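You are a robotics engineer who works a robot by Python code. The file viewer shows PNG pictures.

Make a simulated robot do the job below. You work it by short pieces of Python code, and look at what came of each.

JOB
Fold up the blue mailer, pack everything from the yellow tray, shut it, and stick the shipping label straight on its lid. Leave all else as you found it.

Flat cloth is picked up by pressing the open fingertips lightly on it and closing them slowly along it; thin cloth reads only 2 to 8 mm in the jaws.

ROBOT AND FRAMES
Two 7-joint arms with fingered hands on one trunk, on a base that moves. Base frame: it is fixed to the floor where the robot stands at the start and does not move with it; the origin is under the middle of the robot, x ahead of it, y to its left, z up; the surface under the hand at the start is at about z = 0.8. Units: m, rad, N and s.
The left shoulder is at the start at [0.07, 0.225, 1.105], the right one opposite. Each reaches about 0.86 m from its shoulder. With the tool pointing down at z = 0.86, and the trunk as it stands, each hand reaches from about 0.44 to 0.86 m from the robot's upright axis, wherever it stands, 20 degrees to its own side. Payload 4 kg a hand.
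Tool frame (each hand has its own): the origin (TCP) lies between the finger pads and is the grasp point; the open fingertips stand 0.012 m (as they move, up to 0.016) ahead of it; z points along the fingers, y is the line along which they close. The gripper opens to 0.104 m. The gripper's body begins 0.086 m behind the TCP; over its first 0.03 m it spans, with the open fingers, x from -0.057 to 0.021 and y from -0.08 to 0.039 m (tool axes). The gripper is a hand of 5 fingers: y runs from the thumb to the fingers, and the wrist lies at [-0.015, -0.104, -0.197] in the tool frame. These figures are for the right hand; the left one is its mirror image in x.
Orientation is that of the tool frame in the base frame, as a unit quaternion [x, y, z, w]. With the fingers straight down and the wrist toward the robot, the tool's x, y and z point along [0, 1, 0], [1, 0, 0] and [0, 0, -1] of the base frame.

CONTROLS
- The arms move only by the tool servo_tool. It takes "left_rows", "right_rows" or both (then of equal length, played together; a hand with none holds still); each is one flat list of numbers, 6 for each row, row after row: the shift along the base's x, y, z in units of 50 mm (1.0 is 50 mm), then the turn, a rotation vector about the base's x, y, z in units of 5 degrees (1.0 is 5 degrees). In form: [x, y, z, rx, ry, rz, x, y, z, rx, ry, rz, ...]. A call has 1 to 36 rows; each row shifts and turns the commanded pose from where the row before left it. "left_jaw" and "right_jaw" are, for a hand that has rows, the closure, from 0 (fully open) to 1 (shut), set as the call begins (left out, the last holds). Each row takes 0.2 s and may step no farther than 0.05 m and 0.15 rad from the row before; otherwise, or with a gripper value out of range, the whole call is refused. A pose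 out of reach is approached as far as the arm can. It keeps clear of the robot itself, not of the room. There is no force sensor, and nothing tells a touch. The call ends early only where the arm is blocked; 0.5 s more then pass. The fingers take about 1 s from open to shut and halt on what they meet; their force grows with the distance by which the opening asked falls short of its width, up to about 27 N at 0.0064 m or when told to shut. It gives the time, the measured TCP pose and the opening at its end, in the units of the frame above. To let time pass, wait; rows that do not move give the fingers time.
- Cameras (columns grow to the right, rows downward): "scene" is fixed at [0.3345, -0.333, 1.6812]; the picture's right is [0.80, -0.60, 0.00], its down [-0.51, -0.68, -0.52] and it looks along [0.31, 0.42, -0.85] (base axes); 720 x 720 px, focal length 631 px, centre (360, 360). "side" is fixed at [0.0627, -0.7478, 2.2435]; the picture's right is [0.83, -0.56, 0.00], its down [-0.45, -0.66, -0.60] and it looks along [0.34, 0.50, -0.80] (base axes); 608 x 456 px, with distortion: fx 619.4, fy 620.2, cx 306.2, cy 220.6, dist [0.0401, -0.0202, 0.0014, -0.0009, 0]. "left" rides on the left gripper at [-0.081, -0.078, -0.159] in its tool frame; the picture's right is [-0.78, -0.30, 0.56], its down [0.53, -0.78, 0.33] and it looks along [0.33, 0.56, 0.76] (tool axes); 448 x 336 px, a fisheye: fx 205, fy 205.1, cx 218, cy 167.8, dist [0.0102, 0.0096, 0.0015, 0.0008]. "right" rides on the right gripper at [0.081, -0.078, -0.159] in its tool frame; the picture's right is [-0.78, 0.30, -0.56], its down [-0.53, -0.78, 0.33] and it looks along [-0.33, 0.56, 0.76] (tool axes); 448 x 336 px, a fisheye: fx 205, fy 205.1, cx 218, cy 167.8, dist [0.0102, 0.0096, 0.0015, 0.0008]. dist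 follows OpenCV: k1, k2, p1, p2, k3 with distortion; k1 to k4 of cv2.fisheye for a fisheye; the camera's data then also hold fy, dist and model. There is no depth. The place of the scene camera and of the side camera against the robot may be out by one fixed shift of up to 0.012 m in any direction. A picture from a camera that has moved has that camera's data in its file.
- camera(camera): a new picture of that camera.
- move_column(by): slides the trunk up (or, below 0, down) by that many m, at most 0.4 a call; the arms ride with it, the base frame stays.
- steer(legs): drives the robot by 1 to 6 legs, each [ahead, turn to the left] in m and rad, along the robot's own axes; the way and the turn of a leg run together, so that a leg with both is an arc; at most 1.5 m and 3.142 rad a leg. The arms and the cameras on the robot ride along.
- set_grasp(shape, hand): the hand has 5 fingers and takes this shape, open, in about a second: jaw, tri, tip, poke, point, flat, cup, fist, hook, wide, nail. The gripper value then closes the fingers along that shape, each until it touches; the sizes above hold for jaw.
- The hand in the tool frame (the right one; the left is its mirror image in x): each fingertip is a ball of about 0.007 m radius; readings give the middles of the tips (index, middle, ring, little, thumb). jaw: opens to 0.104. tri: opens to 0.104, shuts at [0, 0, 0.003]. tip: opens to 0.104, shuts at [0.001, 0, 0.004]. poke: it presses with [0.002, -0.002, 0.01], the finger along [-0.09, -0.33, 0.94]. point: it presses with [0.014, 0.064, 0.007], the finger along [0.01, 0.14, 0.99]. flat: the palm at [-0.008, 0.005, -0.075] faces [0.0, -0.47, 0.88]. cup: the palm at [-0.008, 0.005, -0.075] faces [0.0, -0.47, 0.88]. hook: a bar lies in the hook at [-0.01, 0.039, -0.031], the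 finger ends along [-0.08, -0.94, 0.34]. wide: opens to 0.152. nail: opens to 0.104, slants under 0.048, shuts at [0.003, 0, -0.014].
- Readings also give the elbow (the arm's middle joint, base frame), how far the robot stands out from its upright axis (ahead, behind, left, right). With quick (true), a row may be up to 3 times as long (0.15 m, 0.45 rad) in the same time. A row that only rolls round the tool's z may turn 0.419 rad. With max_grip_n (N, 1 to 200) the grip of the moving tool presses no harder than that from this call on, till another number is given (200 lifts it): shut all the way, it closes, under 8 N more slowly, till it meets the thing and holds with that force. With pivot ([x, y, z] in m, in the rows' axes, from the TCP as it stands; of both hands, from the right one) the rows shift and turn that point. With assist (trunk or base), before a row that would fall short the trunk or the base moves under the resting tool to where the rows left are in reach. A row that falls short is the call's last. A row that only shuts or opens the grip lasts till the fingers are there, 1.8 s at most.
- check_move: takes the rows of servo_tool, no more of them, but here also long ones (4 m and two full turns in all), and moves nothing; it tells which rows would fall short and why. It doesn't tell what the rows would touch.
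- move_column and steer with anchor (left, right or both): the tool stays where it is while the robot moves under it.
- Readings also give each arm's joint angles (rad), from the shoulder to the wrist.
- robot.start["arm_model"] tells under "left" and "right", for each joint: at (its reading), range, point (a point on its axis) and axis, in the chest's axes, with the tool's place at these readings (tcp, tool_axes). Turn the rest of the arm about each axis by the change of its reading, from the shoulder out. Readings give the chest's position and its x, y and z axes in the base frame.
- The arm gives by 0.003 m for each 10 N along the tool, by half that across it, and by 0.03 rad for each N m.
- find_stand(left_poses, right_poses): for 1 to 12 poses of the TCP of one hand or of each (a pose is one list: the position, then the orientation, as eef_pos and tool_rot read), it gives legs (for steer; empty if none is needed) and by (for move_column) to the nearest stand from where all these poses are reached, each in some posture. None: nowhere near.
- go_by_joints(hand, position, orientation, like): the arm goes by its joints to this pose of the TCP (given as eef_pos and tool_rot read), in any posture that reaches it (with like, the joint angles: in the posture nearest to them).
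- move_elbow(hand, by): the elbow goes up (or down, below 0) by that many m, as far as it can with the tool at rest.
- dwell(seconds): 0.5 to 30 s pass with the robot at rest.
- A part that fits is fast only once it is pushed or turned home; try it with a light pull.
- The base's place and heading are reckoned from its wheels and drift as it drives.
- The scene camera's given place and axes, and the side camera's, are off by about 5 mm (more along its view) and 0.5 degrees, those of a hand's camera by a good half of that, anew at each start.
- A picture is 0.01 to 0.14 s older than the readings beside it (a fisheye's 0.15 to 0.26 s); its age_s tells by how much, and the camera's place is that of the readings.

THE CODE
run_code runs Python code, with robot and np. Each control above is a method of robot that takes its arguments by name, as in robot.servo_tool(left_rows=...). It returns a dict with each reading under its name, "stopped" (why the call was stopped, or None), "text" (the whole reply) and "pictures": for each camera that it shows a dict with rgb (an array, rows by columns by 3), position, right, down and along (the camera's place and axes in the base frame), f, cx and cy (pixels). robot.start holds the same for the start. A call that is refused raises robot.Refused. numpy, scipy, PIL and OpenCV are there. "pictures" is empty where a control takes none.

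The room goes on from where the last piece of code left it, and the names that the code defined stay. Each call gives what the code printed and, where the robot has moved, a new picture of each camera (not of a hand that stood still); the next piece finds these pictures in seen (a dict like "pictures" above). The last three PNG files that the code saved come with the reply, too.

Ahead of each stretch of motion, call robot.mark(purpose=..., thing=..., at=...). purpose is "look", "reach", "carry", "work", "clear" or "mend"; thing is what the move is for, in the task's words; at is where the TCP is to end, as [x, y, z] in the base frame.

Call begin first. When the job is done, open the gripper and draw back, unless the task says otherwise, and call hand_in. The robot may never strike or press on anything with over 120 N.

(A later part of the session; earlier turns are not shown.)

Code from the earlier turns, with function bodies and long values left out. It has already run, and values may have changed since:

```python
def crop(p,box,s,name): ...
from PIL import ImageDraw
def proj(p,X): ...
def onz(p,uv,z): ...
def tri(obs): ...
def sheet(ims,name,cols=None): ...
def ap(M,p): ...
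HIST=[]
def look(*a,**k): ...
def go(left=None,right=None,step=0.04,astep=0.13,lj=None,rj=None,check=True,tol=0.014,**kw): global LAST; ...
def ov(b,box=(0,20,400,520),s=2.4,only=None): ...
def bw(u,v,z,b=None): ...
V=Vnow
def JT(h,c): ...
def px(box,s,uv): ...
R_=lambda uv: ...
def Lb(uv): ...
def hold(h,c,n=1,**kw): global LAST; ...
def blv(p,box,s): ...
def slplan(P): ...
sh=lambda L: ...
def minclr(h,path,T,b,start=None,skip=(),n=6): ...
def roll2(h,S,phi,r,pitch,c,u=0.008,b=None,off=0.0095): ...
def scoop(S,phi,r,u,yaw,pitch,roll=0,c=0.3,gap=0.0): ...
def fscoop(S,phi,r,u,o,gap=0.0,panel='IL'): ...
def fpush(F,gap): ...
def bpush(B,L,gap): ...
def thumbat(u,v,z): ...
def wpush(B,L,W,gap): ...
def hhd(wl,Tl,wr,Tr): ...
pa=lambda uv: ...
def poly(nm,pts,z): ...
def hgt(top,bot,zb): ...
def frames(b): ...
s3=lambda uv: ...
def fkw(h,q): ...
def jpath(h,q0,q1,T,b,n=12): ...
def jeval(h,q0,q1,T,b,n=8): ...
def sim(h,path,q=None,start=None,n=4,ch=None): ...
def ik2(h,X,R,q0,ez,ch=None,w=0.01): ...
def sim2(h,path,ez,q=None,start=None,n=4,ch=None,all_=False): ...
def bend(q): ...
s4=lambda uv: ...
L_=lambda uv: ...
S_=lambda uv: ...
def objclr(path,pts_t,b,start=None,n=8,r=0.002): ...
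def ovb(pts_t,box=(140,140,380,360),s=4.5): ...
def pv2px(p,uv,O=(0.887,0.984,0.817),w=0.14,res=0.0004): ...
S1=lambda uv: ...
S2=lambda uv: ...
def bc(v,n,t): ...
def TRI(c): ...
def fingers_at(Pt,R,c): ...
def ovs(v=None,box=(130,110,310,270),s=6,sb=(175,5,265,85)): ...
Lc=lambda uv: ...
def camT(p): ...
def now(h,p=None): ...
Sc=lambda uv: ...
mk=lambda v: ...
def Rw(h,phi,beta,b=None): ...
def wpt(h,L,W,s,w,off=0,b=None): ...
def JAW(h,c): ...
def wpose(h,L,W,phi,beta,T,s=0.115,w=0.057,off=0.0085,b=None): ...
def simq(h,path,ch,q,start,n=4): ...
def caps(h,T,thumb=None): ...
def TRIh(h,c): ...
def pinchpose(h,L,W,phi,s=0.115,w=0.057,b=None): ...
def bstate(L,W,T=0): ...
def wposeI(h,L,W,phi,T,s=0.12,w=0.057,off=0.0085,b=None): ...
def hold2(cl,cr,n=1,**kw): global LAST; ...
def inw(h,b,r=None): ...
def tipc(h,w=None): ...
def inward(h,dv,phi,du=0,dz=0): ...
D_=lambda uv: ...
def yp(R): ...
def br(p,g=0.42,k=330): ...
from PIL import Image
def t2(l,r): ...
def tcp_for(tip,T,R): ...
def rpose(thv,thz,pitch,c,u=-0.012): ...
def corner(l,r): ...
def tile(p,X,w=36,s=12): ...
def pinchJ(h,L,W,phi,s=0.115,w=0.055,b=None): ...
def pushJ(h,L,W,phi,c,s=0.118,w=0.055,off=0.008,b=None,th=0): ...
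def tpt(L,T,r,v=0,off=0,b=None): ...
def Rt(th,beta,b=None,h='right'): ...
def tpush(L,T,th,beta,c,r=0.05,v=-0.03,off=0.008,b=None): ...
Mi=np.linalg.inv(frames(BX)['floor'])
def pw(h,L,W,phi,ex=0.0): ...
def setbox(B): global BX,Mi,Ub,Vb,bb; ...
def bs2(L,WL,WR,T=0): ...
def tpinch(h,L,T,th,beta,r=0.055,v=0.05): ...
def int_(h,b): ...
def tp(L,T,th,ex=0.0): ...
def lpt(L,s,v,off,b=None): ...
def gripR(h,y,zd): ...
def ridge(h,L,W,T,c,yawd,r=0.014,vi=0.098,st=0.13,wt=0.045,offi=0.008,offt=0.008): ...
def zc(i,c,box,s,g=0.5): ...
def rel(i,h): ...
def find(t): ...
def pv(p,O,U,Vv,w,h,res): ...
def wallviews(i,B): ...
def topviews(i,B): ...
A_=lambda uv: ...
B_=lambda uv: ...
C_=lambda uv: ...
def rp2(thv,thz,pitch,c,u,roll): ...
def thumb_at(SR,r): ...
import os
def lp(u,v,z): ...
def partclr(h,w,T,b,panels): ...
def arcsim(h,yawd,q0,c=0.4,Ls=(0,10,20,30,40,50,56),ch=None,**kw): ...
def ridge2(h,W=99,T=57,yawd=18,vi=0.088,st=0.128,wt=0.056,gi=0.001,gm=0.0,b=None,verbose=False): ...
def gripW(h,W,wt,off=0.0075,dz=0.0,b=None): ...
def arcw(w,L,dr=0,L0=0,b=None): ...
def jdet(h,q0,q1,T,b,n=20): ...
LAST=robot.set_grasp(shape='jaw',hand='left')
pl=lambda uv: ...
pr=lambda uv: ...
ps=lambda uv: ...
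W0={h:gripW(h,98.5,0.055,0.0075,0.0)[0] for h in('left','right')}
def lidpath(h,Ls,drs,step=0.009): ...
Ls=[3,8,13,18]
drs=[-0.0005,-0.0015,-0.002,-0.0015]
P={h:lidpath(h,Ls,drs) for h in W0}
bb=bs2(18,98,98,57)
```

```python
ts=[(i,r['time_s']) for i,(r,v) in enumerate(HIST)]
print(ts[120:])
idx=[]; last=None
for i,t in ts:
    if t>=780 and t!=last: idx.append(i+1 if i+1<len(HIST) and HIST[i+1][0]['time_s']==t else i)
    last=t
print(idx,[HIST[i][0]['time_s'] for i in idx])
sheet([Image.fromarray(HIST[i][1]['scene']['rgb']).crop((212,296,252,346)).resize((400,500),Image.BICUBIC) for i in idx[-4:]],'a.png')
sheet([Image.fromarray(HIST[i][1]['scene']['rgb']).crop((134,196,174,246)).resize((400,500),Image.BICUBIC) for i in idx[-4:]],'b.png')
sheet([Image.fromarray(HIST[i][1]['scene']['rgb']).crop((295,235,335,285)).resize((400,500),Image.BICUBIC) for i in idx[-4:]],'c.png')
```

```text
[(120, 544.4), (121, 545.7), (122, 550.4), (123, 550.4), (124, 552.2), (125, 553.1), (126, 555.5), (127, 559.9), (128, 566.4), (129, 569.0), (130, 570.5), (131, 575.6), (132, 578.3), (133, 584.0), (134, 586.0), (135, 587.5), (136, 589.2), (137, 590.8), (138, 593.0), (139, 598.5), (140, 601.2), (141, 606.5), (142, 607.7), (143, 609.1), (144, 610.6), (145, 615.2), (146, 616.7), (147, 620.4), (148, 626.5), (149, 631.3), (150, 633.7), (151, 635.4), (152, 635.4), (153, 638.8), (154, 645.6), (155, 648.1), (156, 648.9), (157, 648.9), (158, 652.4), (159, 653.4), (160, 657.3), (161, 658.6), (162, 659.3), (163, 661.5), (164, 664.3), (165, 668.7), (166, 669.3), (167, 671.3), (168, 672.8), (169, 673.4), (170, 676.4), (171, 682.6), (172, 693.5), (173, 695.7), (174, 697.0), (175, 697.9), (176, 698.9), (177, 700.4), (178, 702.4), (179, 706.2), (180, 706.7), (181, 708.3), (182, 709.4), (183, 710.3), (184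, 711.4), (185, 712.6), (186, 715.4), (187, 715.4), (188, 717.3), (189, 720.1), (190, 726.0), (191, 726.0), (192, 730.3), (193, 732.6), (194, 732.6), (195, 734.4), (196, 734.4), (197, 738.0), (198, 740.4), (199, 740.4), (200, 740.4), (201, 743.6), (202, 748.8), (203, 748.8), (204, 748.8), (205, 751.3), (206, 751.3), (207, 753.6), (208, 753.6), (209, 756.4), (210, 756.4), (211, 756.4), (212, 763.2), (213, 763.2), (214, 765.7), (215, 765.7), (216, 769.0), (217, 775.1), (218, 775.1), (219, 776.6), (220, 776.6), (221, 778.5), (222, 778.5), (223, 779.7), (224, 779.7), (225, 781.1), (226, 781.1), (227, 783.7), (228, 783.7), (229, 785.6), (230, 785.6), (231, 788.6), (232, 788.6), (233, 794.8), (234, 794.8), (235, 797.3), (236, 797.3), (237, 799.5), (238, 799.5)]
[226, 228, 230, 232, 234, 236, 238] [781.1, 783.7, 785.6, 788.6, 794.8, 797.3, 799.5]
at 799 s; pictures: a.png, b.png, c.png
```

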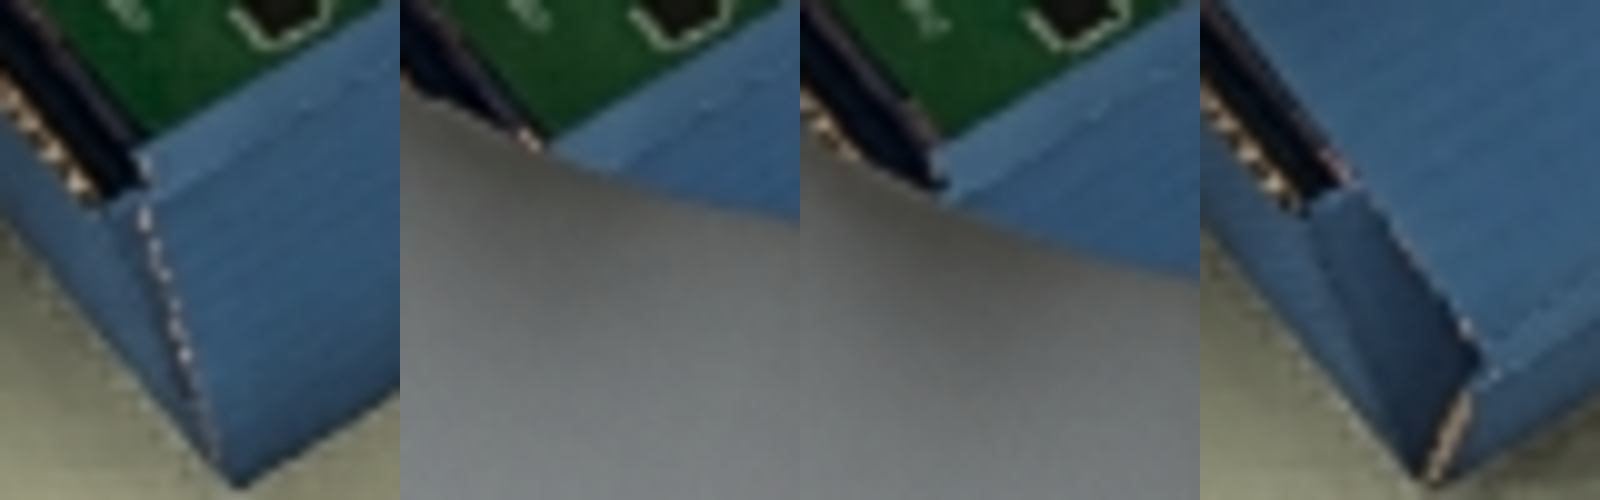

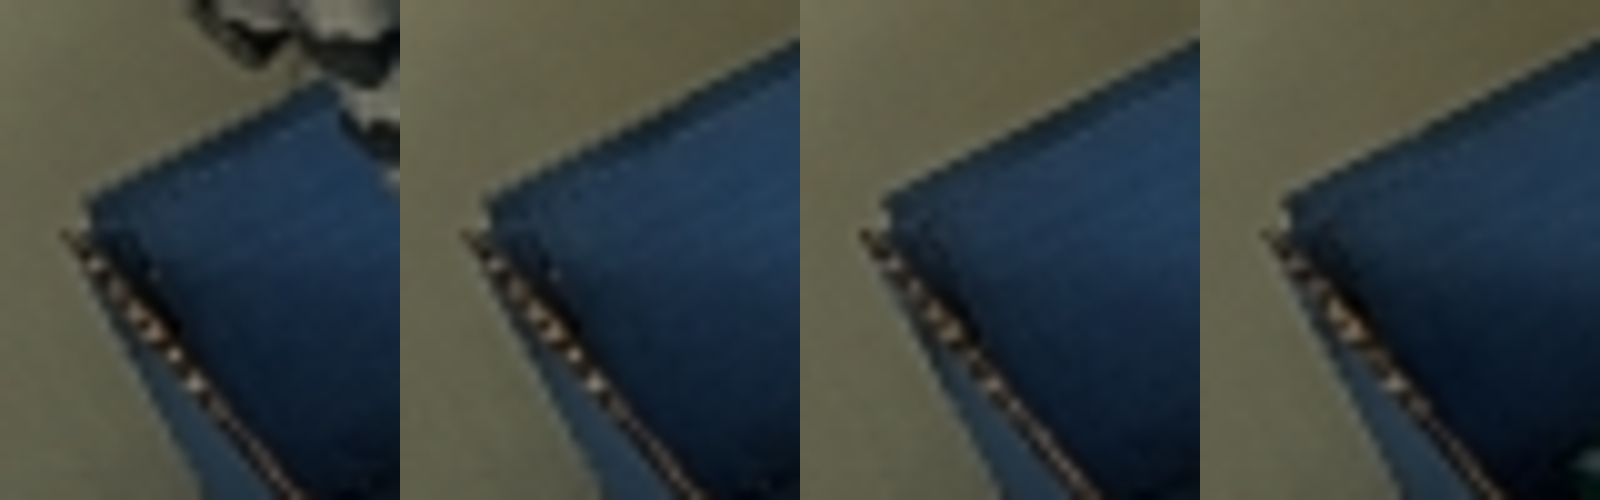

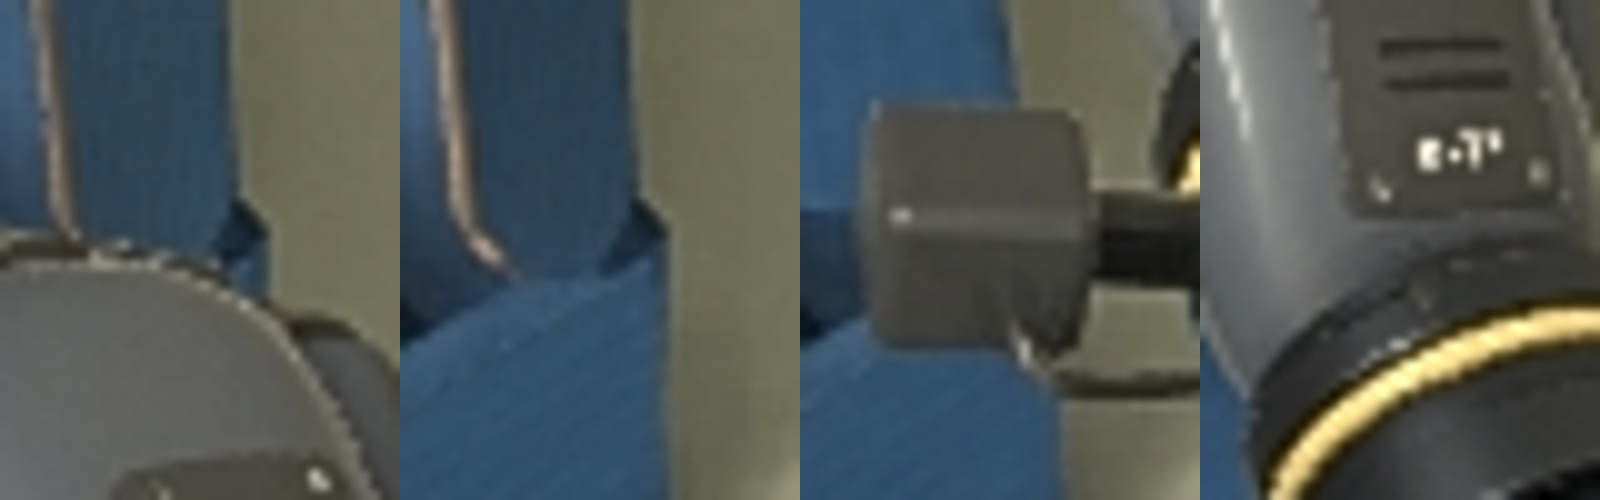

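```python
from scipy.ndimage import map_coordinates
def prof(i,p0,p1,n0=-9,n1=12,ch=None):
    im=HIST[i][1]['scene']['rgb'].astype(float); p0=np.array(p0,float); p1=np.array(p1,float); d=(p1-p0)/np.linalg.norm(p1-p0); nn=np.array([-d[1],d[0]])
    o=np.arange(n0,n1,0.25); t=np.linspace(0,1,30)
    P=p0[None,None]+t[None,:,None]*(p1-p0)+o[:,None,None]*nn
    return o,np.stack([map_coordinates(im[...,c],[P[...,1],P[...,0]],order=3).mean(1) for c in range(3)],-1)
for i in (232,234,236):
    o,pf=prof(i,(232,307.5),(251,296.5)); b=pf[:,2]/pf[-10:,2].mean()
    print(i,np.round(b[::2][8:36],2).tolist())
ims=[]
for i in (140,146,153,154,189,191,192,194,197,200,201,204):
    im=Image.fromarray(HIST[i][1]['scene']['rgb']).crop((205,280,275,350)).resize((420,420),Image.BICUBIC); ImageDraw.Draw(im).text((4,4),'%d %.0f'%(i,HIST[i][0]['time_s']),fill=(255,255,0)); ims.append(im)
W=Image.new('RGB',(420*4,420*3))
for k,im in enumerate(ims): W.paste(im,(420*(k%4),420*(k//4)))
W.save('a.png')
for f in('b.png','c.png'):
    if os.path.exists(f): os.remove(f)
```

```text
232 [0.31, 0.29, 0.31, 0.38, 0.44, 0.43, 0.39, 0.44, 0.65, 0.89, 1.02, 1.05, 1.06, 1.06, 1.05, 1.03, 1.03, 1.03, 1.02, 0.99, 0.96, 0.97, 0.98, 0.99, 1.0, 1.0, 1.01, 1.02]
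234 [0.32, 0.3, 0.31, 0.38, 0.45, 0.44, 0.4, 0.46, 0.67, 0.91, 1.04, 1.07, 1.08, 1.08, 1.07, 1.06, 1.05, 1.06, 1.05, 1.02, 0.99, 0.99, 1.01, 1.02, 1.02, 1.02, 1.03, 1.03]
236 [0.3, 0.29, 0.31, 0.38, 0.45, 0.44, 0.4, 0.46, 0.69, 0.92, 1.03, 1.05, 1.06, 1.06, 1.05, 1.03, 1.03, 1.04, 1.02, 0.99, 0.96, 0.97, 0.99, 1.0, 1.0, 1.01, 1.02, 1.02]
at 799 s; pictures: a.png
```

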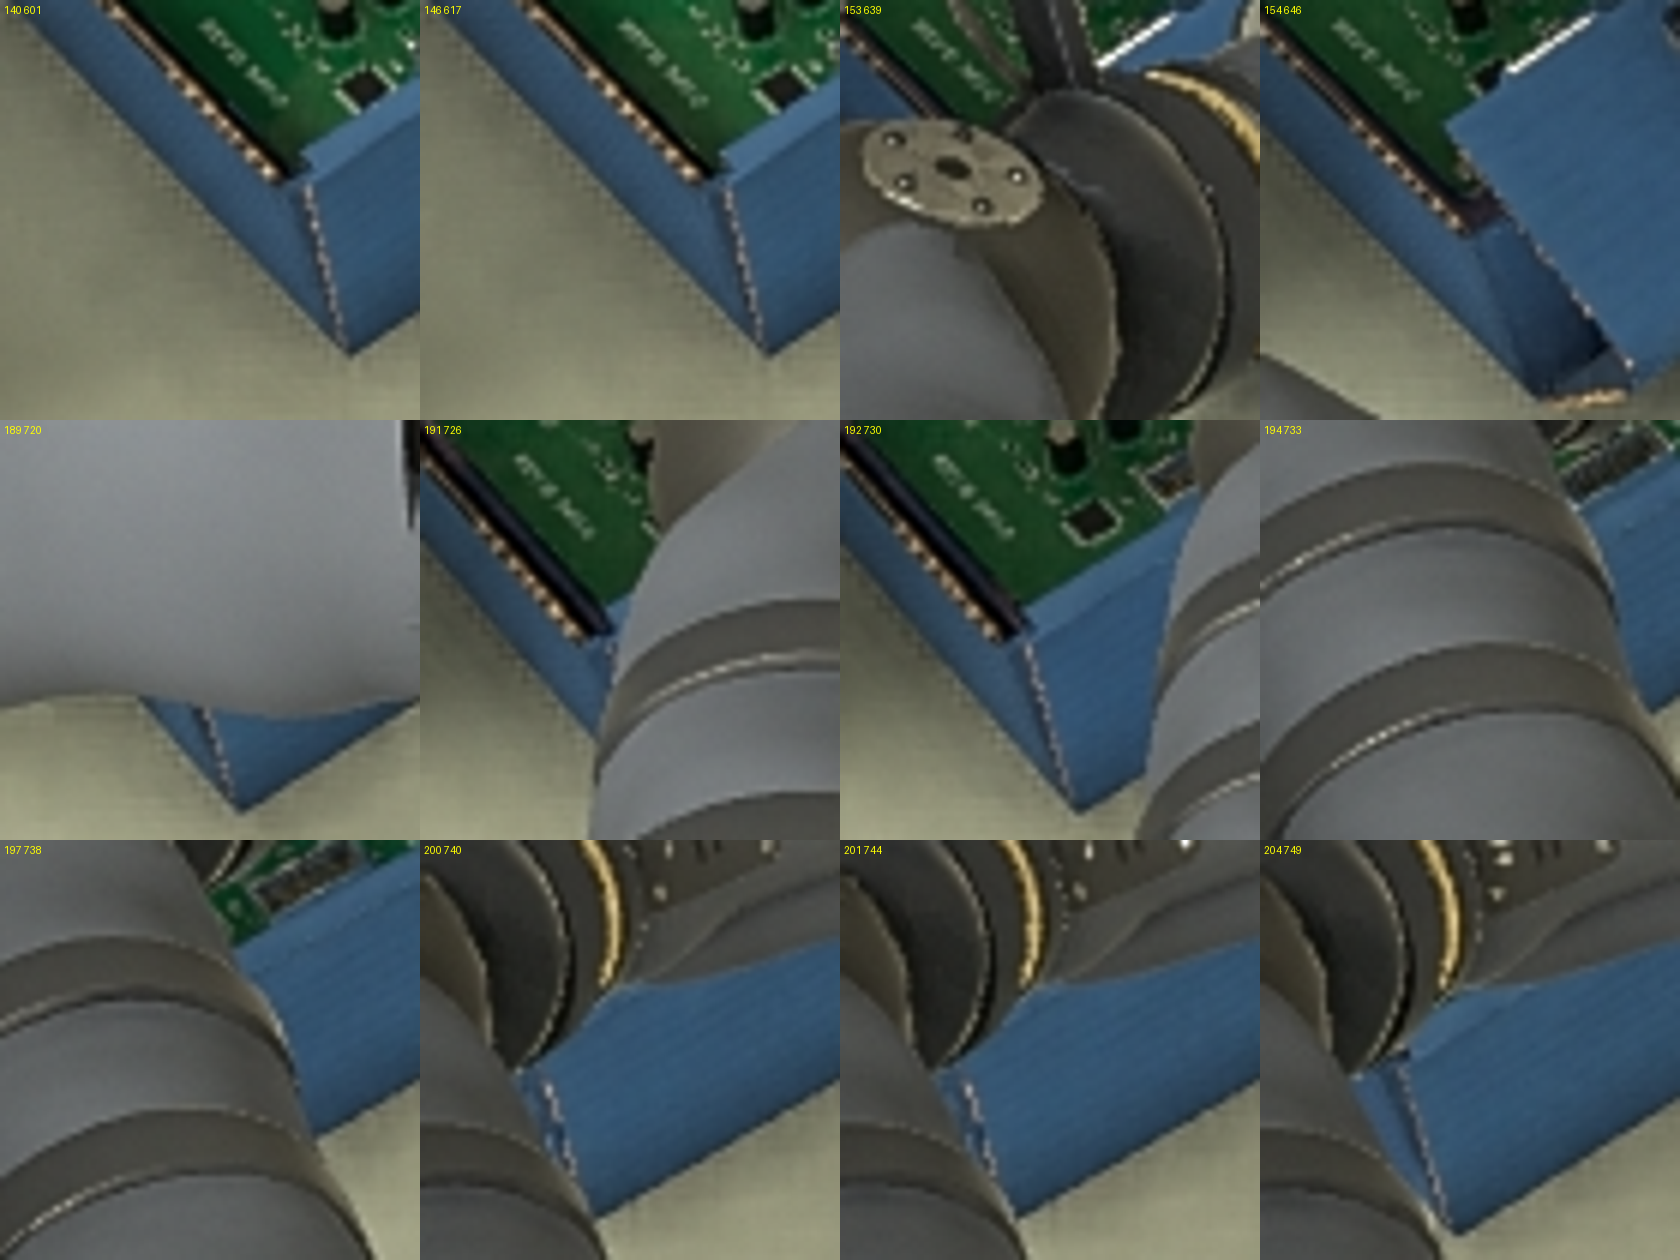

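```python
def avg(ii,c): 
    p=dict(HIST[ii[-1]][1][c]); p['rgb']=np.mean([HIST[i][1][c]['rgb'].astype(float) for i in ii],0); return p
def gam(p,box,s,g=0.45,hi=140):
    a=np.clip(p['rgb'][box[1]:box[3],box[0]:box[2]]/hi,0,1)**g*255
    return Image.fromarray(a.astype(np.uint8)).resize((int((box[2]-box[0])*s),int((box[3]-box[1])*s)),Image.BICUBIC)
gam(avg([228],'left'),(205,70,305,135),14,0.6,90).save('a.png')
gam(avg([230],'left'),(170,280,335,330),10,0.6,90).save('b.png')
gam(avg([238],'left'),(255,268,345,298),16,0.6,90).save('c.png')
```

```text
at 799 s; pictures: a.png, b.png, c.png
```

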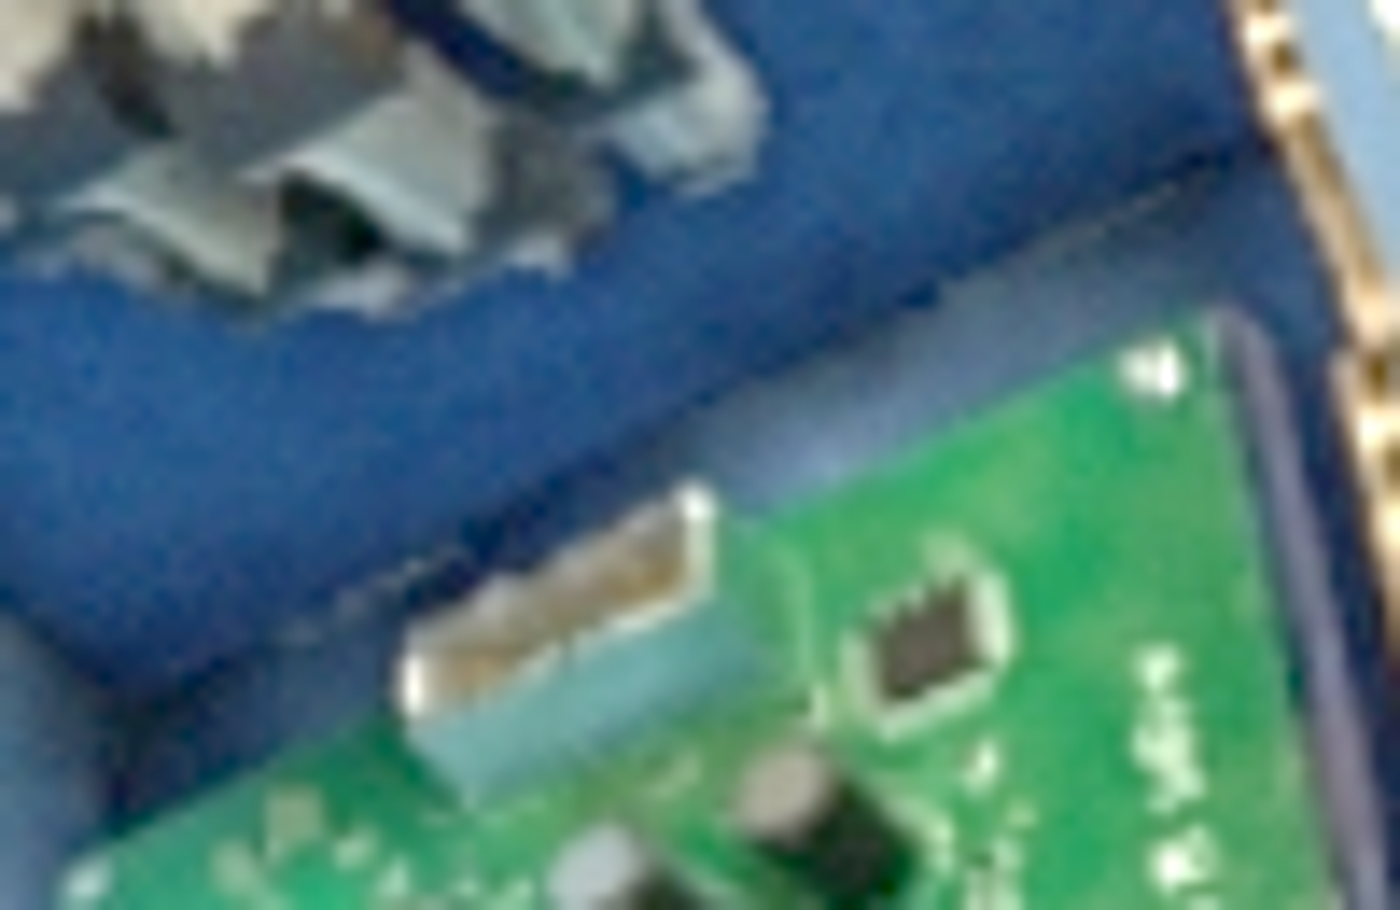

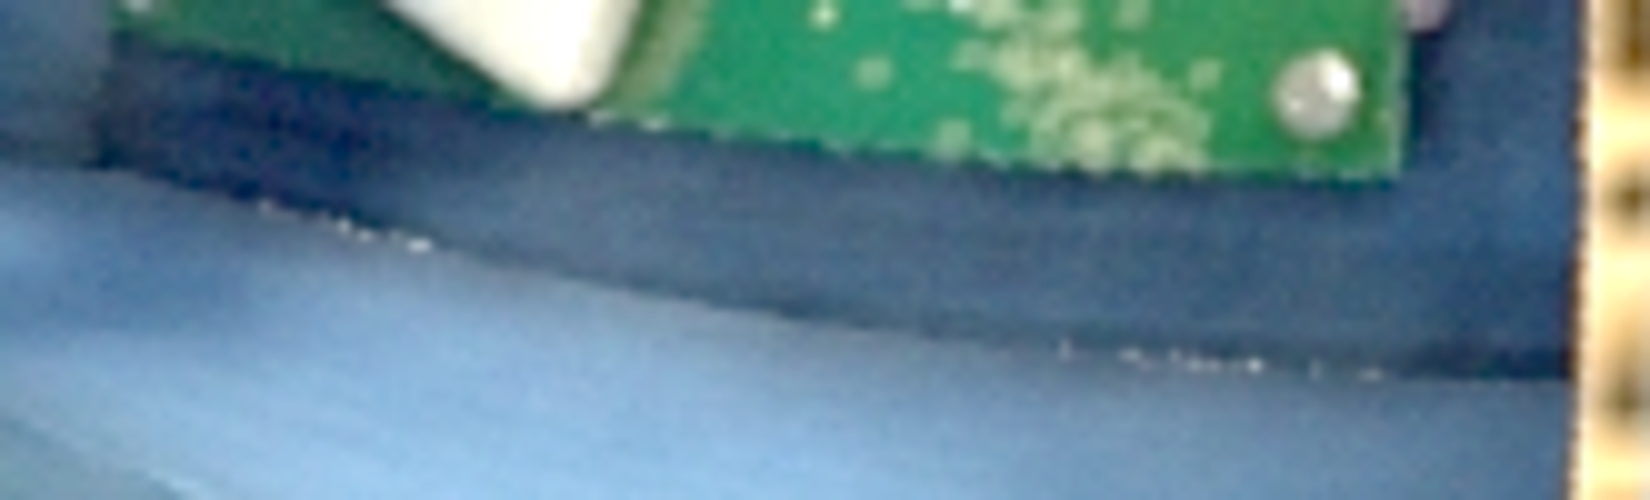

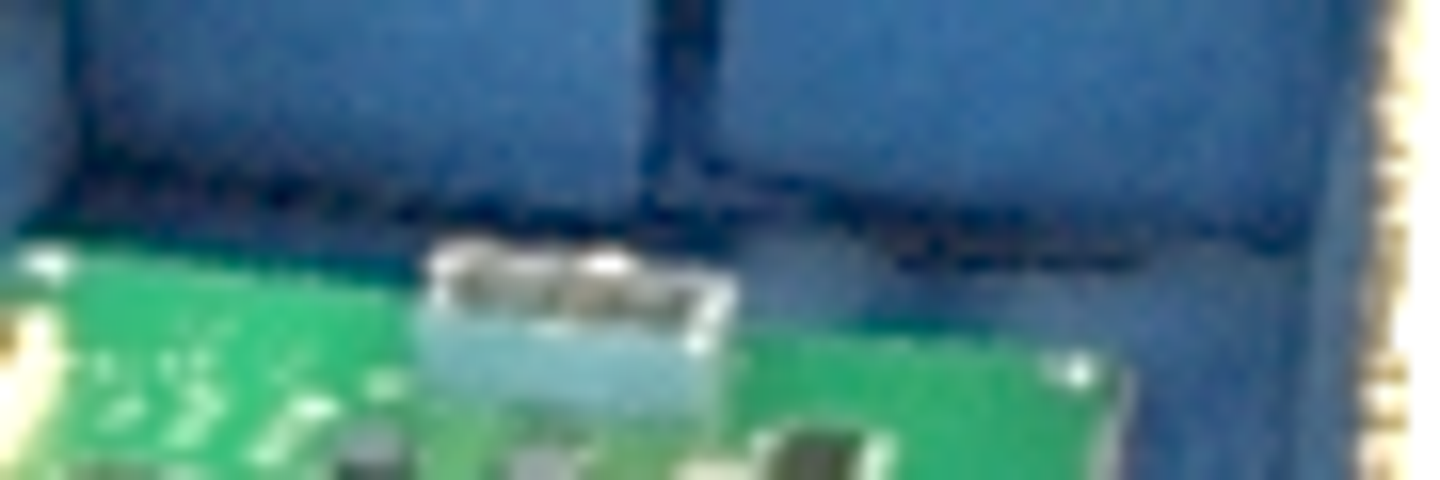

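```python
def oz(i,c,box,s,uv,z): return np.round(ap(Mi,onz(HIST[i][1][c],px(box,s,uv),z)),4)
for z in(0.802,0.8035):
    print('z',z)
    print(' slot',oz(238,'left',(255,268),16,(900,255),z),oz(238,'left',(255,268),16,(1140,262),z),'ear foot',oz(238,'left',(255,268),16,(1280,245),z),oz(238,'left',(255,268),16,(500,220),z))
    print(' R foot',oz(228,'left',(205,70),14,(1130,200),z),oz(228,'left',(205,70),14,(400,580),z),oz(228,'left',(205,70),14,(800,350),z))
    print(' L foot',oz(230,'left',(170,280),10,(1200,362),z),oz(230,'left',(170,280),10,(350,228),z),oz(230,'left',(170,280),10,(750,305),z))
# flat blank pictures early on
print([(i,HIST[i][0]['time_s']) for i in range(0,120,4)])
```

```text
z 0.802
 slot [-0.0336 -0.1271  0.001 ] [-0.066  -0.1281  0.001 ] ear foot [-0.0844 -0.1332  0.001 ] [ 0.0227 -0.1283  0.001 ]
 R foot [-0.0575 -0.1307  0.001 ] [ 0.0437 -0.1295  0.001 ] [-0.0146 -0.1333  0.001 ]
 L foot [-0.0462  0.1214  0.001 ] [0.046  0.1211 0.001 ] [-0.0037  0.121   0.001 ]
z 0.8035
 slot [-0.0339 -0.1248  0.0025] [-0.0661 -0.1258  0.0025] ear foot [-0.0844 -0.1309  0.0025] [ 0.0221 -0.126   0.0025]
 R foot [-0.058  -0.1286  0.0025] [ 0.0424 -0.1274  0.0025] [-0.0155 -0.1311  0.0025]
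 L foot [-0.0468  0.1212  0.0025] [0.0446 0.1208 0.0025] [-0.0047  0.1207  0.0025]
[(0, 20.9), (4, 29.4), (8, 40.3), (12, 55.6), (16, 62.1), (20, 77.2), (24, 86.4), (28, 101.7), (32, 114.6), (36, 133.0), (40, 151.0), (44, 166.4), (48, 184.5), (52, 202.3), (56, 218.3), (60, 263.0), (64, 293.7), (68, 318.0), (72, 332.7), (76, 343.9), (80, 358.1), (84, 380.8), (88, 402.5), (92, 429.2), (96, 451.8), (100, 469.0), (104, 482.7), (108, 506.4), (112, 527.5), (116, 534.5)]
at 799 s; pictures: none, as the robot has not moved
```

```python
sc=lambda uv:(V['scene'],px((190,240),9,uv)); rc=lambda uv:(V['right'],px((85,230),7,uv)); lc=lambda uv:(V['left'],px((245,232),12,uv))
for n,o in [('front corner',[sc((215,487)),rc((140,657)),lc((1100,322))]),('tab1 f',[sc((305,422)),rc((275,637)),lc((945,308))]),('tab1 b',[sc((447,342)),rc((450,622)),lc((772,303))]),('tab2 f',[rc((810,548)),lc((395,293))]),
            ('inner crease front',[sc((440,812)),lc((1120,133))]),('outer crease front',[sc((443,850)),lc((1145,160))]),('F top R',[sc((285,697)),lc((1180,208))])]:
    X,e=tri(o); print(n,np.round(ap(Mi,X),4),np.round(e,1).tolist())
print(np.round(ap(Mi,onz(*sc((405,942)),0.7995)),4))
```

```text
front corner [-0.0856 -0.0855  0.0832] [[-0.1, -0.1], [1.1, 0.2], [0.7, -0.0]]
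tab1 f [-0.0637 -0.0847  0.0852] [[1.1, -0.8], [0.9, -0.2], [1.7, 0.3]]
tab1 b [-0.0353 -0.0857  0.0853] [[0.6, -0.2], [0.4, -0.4], [0.8, 0.3]]
tab2 f [ 0.0287 -0.086   0.0856] [[-1.2, 0.9], [-0.8, -0.5]]
inner crease front [-0.0889 -0.1666  0.08  ] [[1.5, -1.0], [1.2, 0.2]]
outer crease front [-0.0925 -0.1694  0.0737] [[0.8, -0.5], [0.6, 0.1]]
F top R [-0.0983 -0.1307  0.0813] [[0.8, -0.5], [0.7, 0.1]]
[-0.0924 -0.1327 -0.0015]
at 799 s; pictures: none, as the robot has not moved
```

```python
def two(ii,c,box,s,g=0.7,hi=150): return [gam(avg([i],c),box,s,g,hi) for i in ii]
sheet(two([234,236,238],'right',(190,286,280,336),7),'a.png')
sheet(two([234,236,238],'left',(160,286,250,336),7),'b.png')
sheet(two([234,236],'left',(245,228,295,268),12,0.6,110)+two([232],'left',(170,105,220,145),12,0.6,110),'c.png')
```

```text
at 799 s; pictures: a.png, b.png, c.png
```

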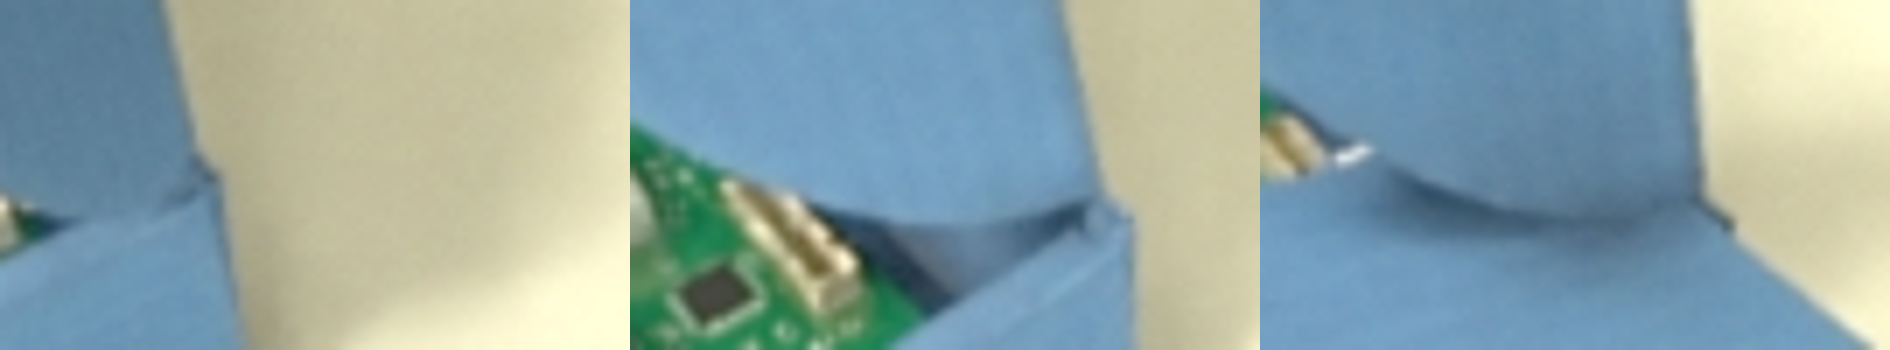

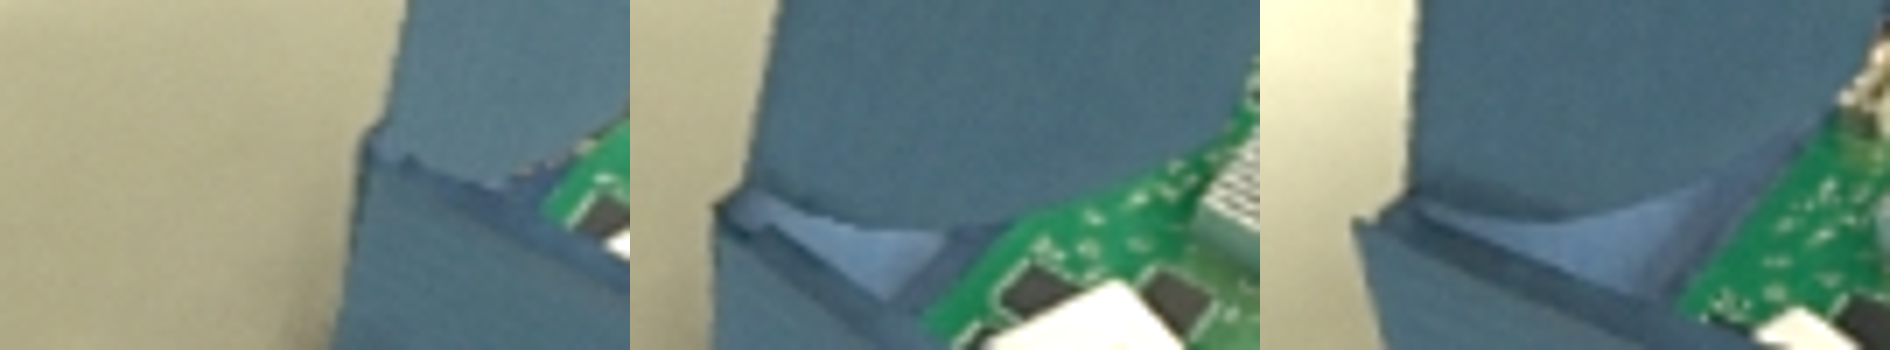

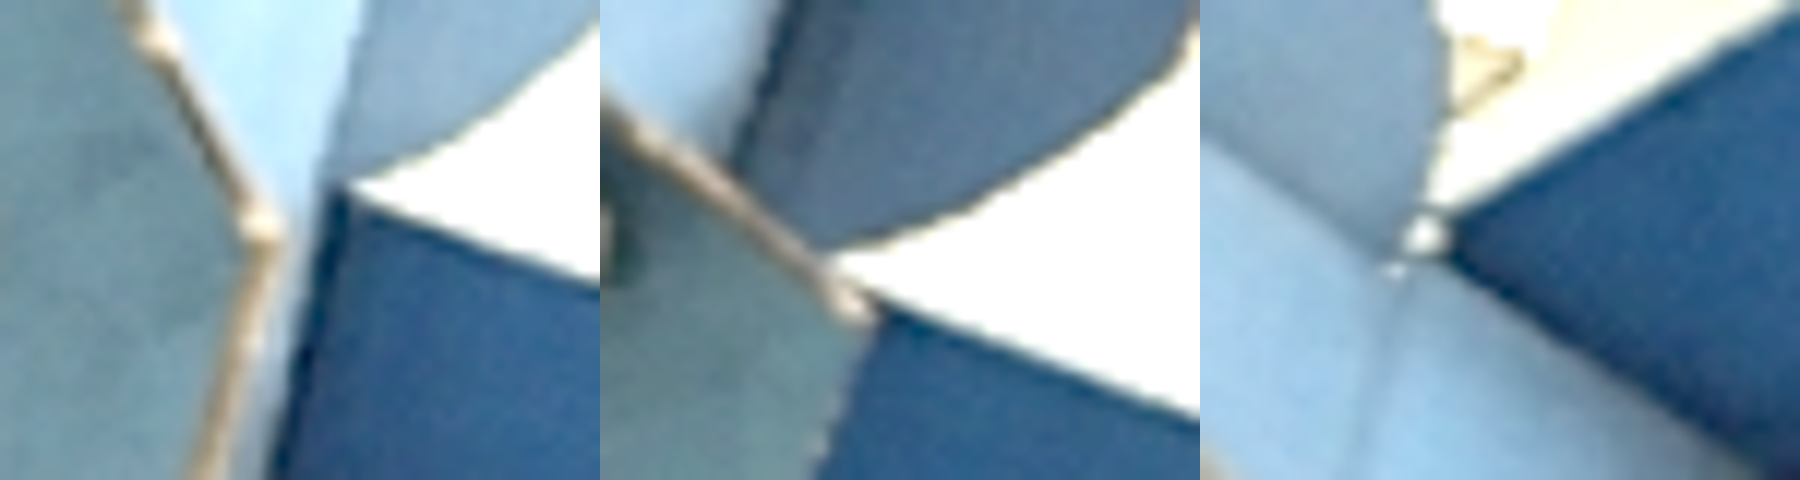

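```python
from PIL import ImageOps
def around(i,c,P,hw=22,hh_=18,s=16,g=0.65,hi=150,mirror=False,pts=()):
    p=avg([i-1,i],c); u,v=np.array(proj(p,P)).ravel()[:2]; box=(int(round(u-hw)),int(round(v-hh_)),int(round(u+hw)),int(round(v+hh_)))
    im=gam(p,box,s,g,hi); d=ImageDraw.Draw(im)
    for Q in pts:
        a,b=np.array(proj(p,Q)).ravel()[:2]; a=(a+.5-box[0])*s; b=(b+.5-box[1])*s; d.ellipse((a-3,b-3,a+3,b+3),fill=(255,0,0))
    return ImageOps.mirror(im) if mirror else im
def pts_(sg): return [bw(u,sg*0.1253,0.801+0.086) for u in(-0.086,-0.07,-0.055)]+[bw(-0.0965,sg*0.130,0.801+0.083)]
for i,nm in((234,'a.png'),(236,'b.png')):
    sheet([around(i,'left',bw(-0.08,-0.125,0.885),pts=pts_(-1)),around(i,'right',bw(-0.08,0.125,0.885),mirror=True,pts=pts_(1))],nm)
if os.path.exists('c.png'): os.remove('c.png')
```

```text
at 799 s; pictures: a.png, b.png
```

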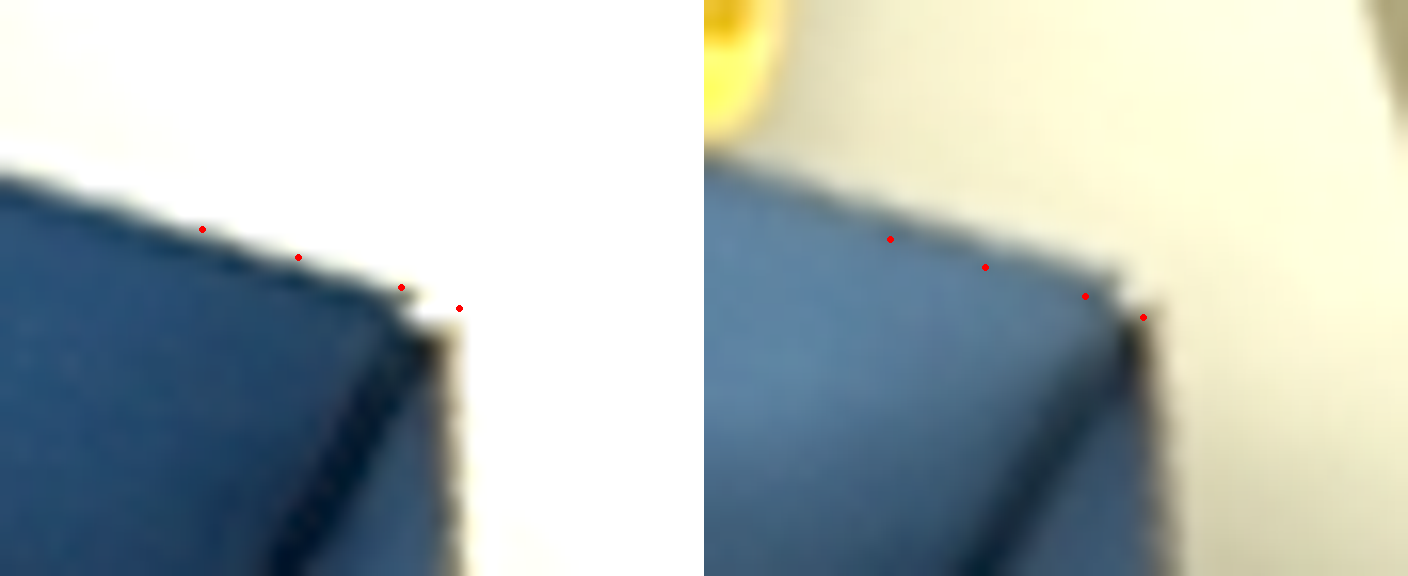

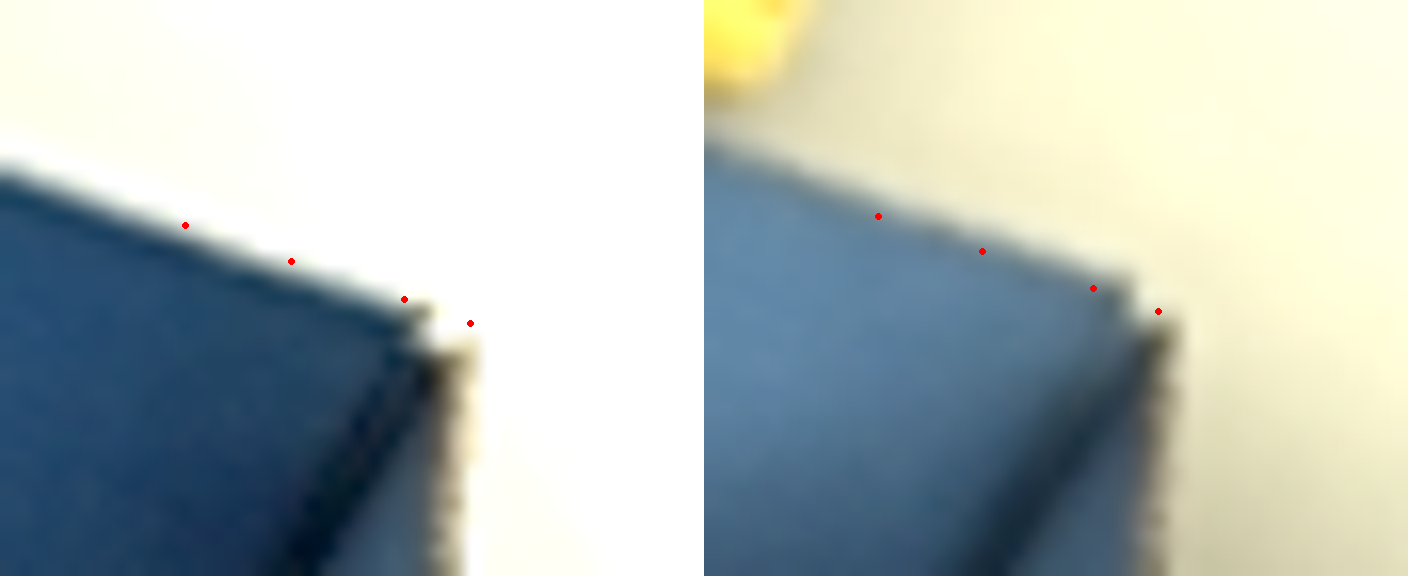

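```python
def strip(ii,p0,p1,n0=-8,n1=12,s=12):
    im=np.mean([HIST[i][1]['scene']['rgb'].astype(float) for i in ii],0); p0=np.array(p0,float); p1=np.array(p1,float); d=(p1-p0)/np.linalg.norm(p1-p0); nn=np.array([-d[1],d[0]])
    o=np.arange(n0,n1,1/s); t=np.arange(-12,24,1/s)
    P=p0[None,None]+t[None,:,None]*d+o[:,None,None]*nn
    a=np.stack([map_coordinates(im[...,c],[P[...,1],P[...,0]],order=3) for c in range(3)],-1)
    return Image.fromarray((np.clip((a-20)/150,0,1)*255).astype(np.uint8))
ims=[strip([140],(255,306),(272,296)),strip([146],(255,306),(272,296)),strip([192],(234.5,310.5),(252,300.5)),strip([232],(225.3,310.8),(242.5,300.8))]
W=Image.new('RGB',(ims[0].width*2,ims[0].height*2))
for k,im in enumerate(ims): W.paste(im,(im.width*(k%2),im.height*(k//2)))
W.resize((W.width*2,W.height*2),Image.BICUBIC).save('a.png'); os.remove('b.png')
```

```text
at 799 s; pictures: a.png
```

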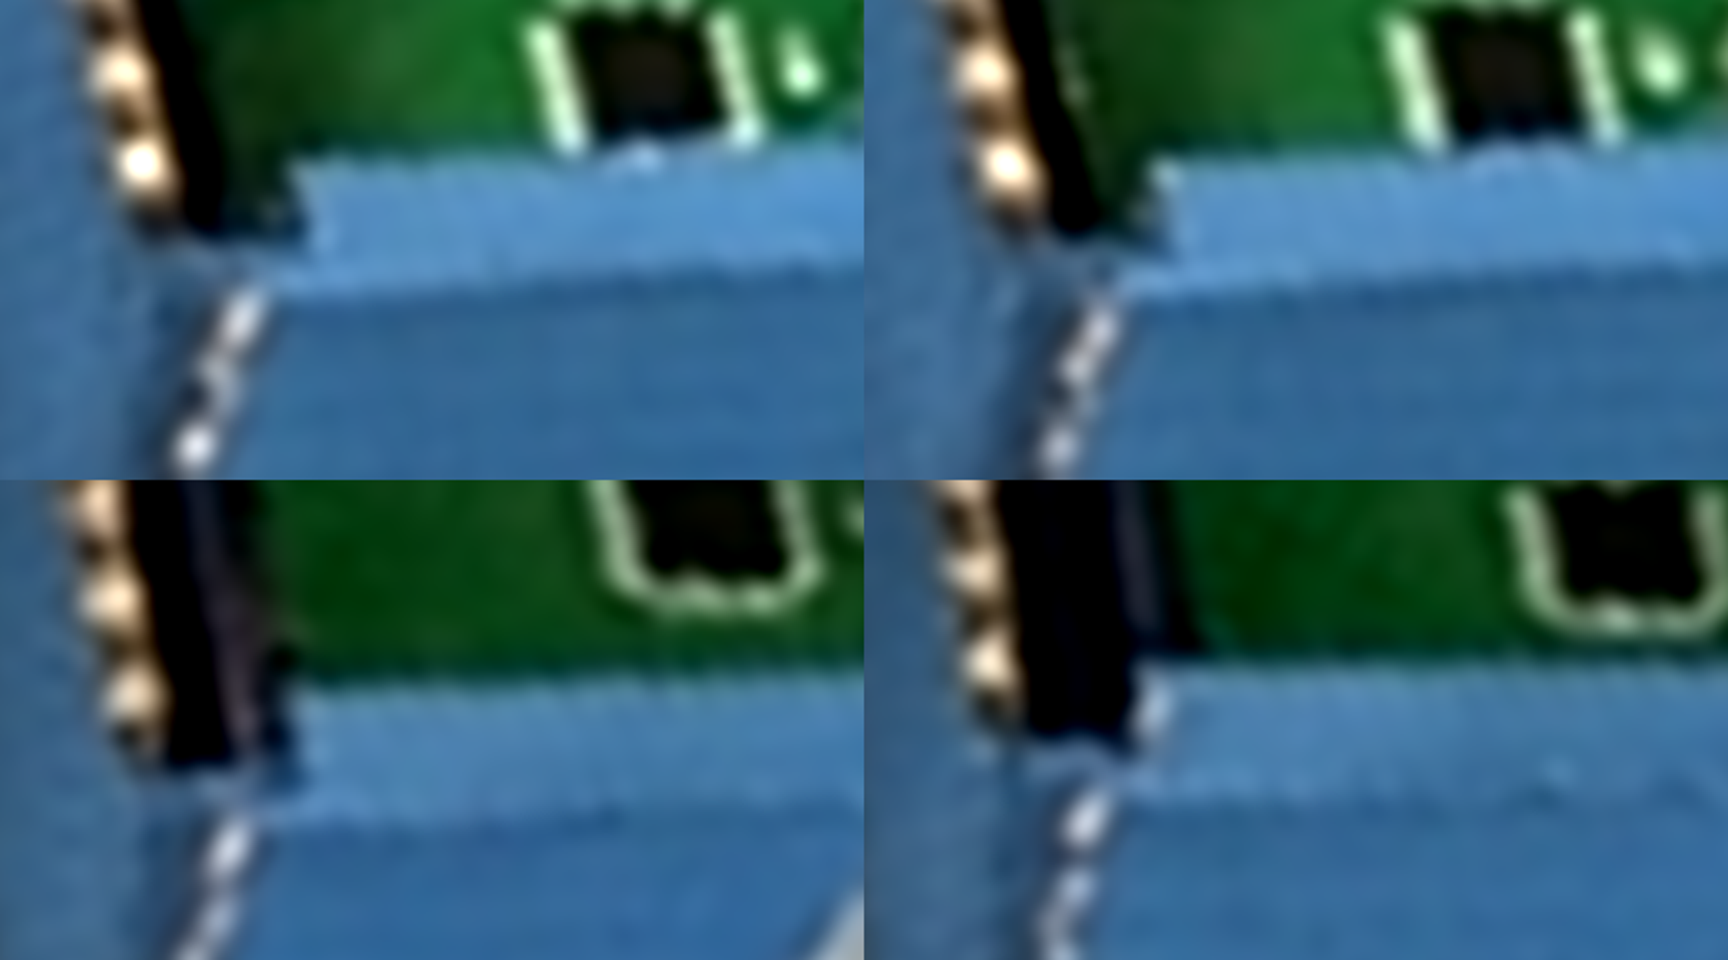

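```python
ims=[]
for i in (154,155,213,215):
    p=HIST[i][1]['right']; ims.append(gam(avg([i],'right'),(90,90,250,250),5,0.7,190))
W=Image.new('RGB',(1600,1600))
for k,im in enumerate(ims): W.paste(im,(800*(k%2),800*(k//2)))
W.save('a.png')
print(np.round(ap(Mi,onz(V['left'],px((245,232),12,(965,712)),0.819)),4),np.round(ap(Mi,onz(V['left'],px((245,232),12,(130,612)),0.819)),4))
```

```text
[-0.068  -0.0773  0.018 ] [ 0.0761 -0.0831  0.018 ]
at 799 s; pictures: a.png
```

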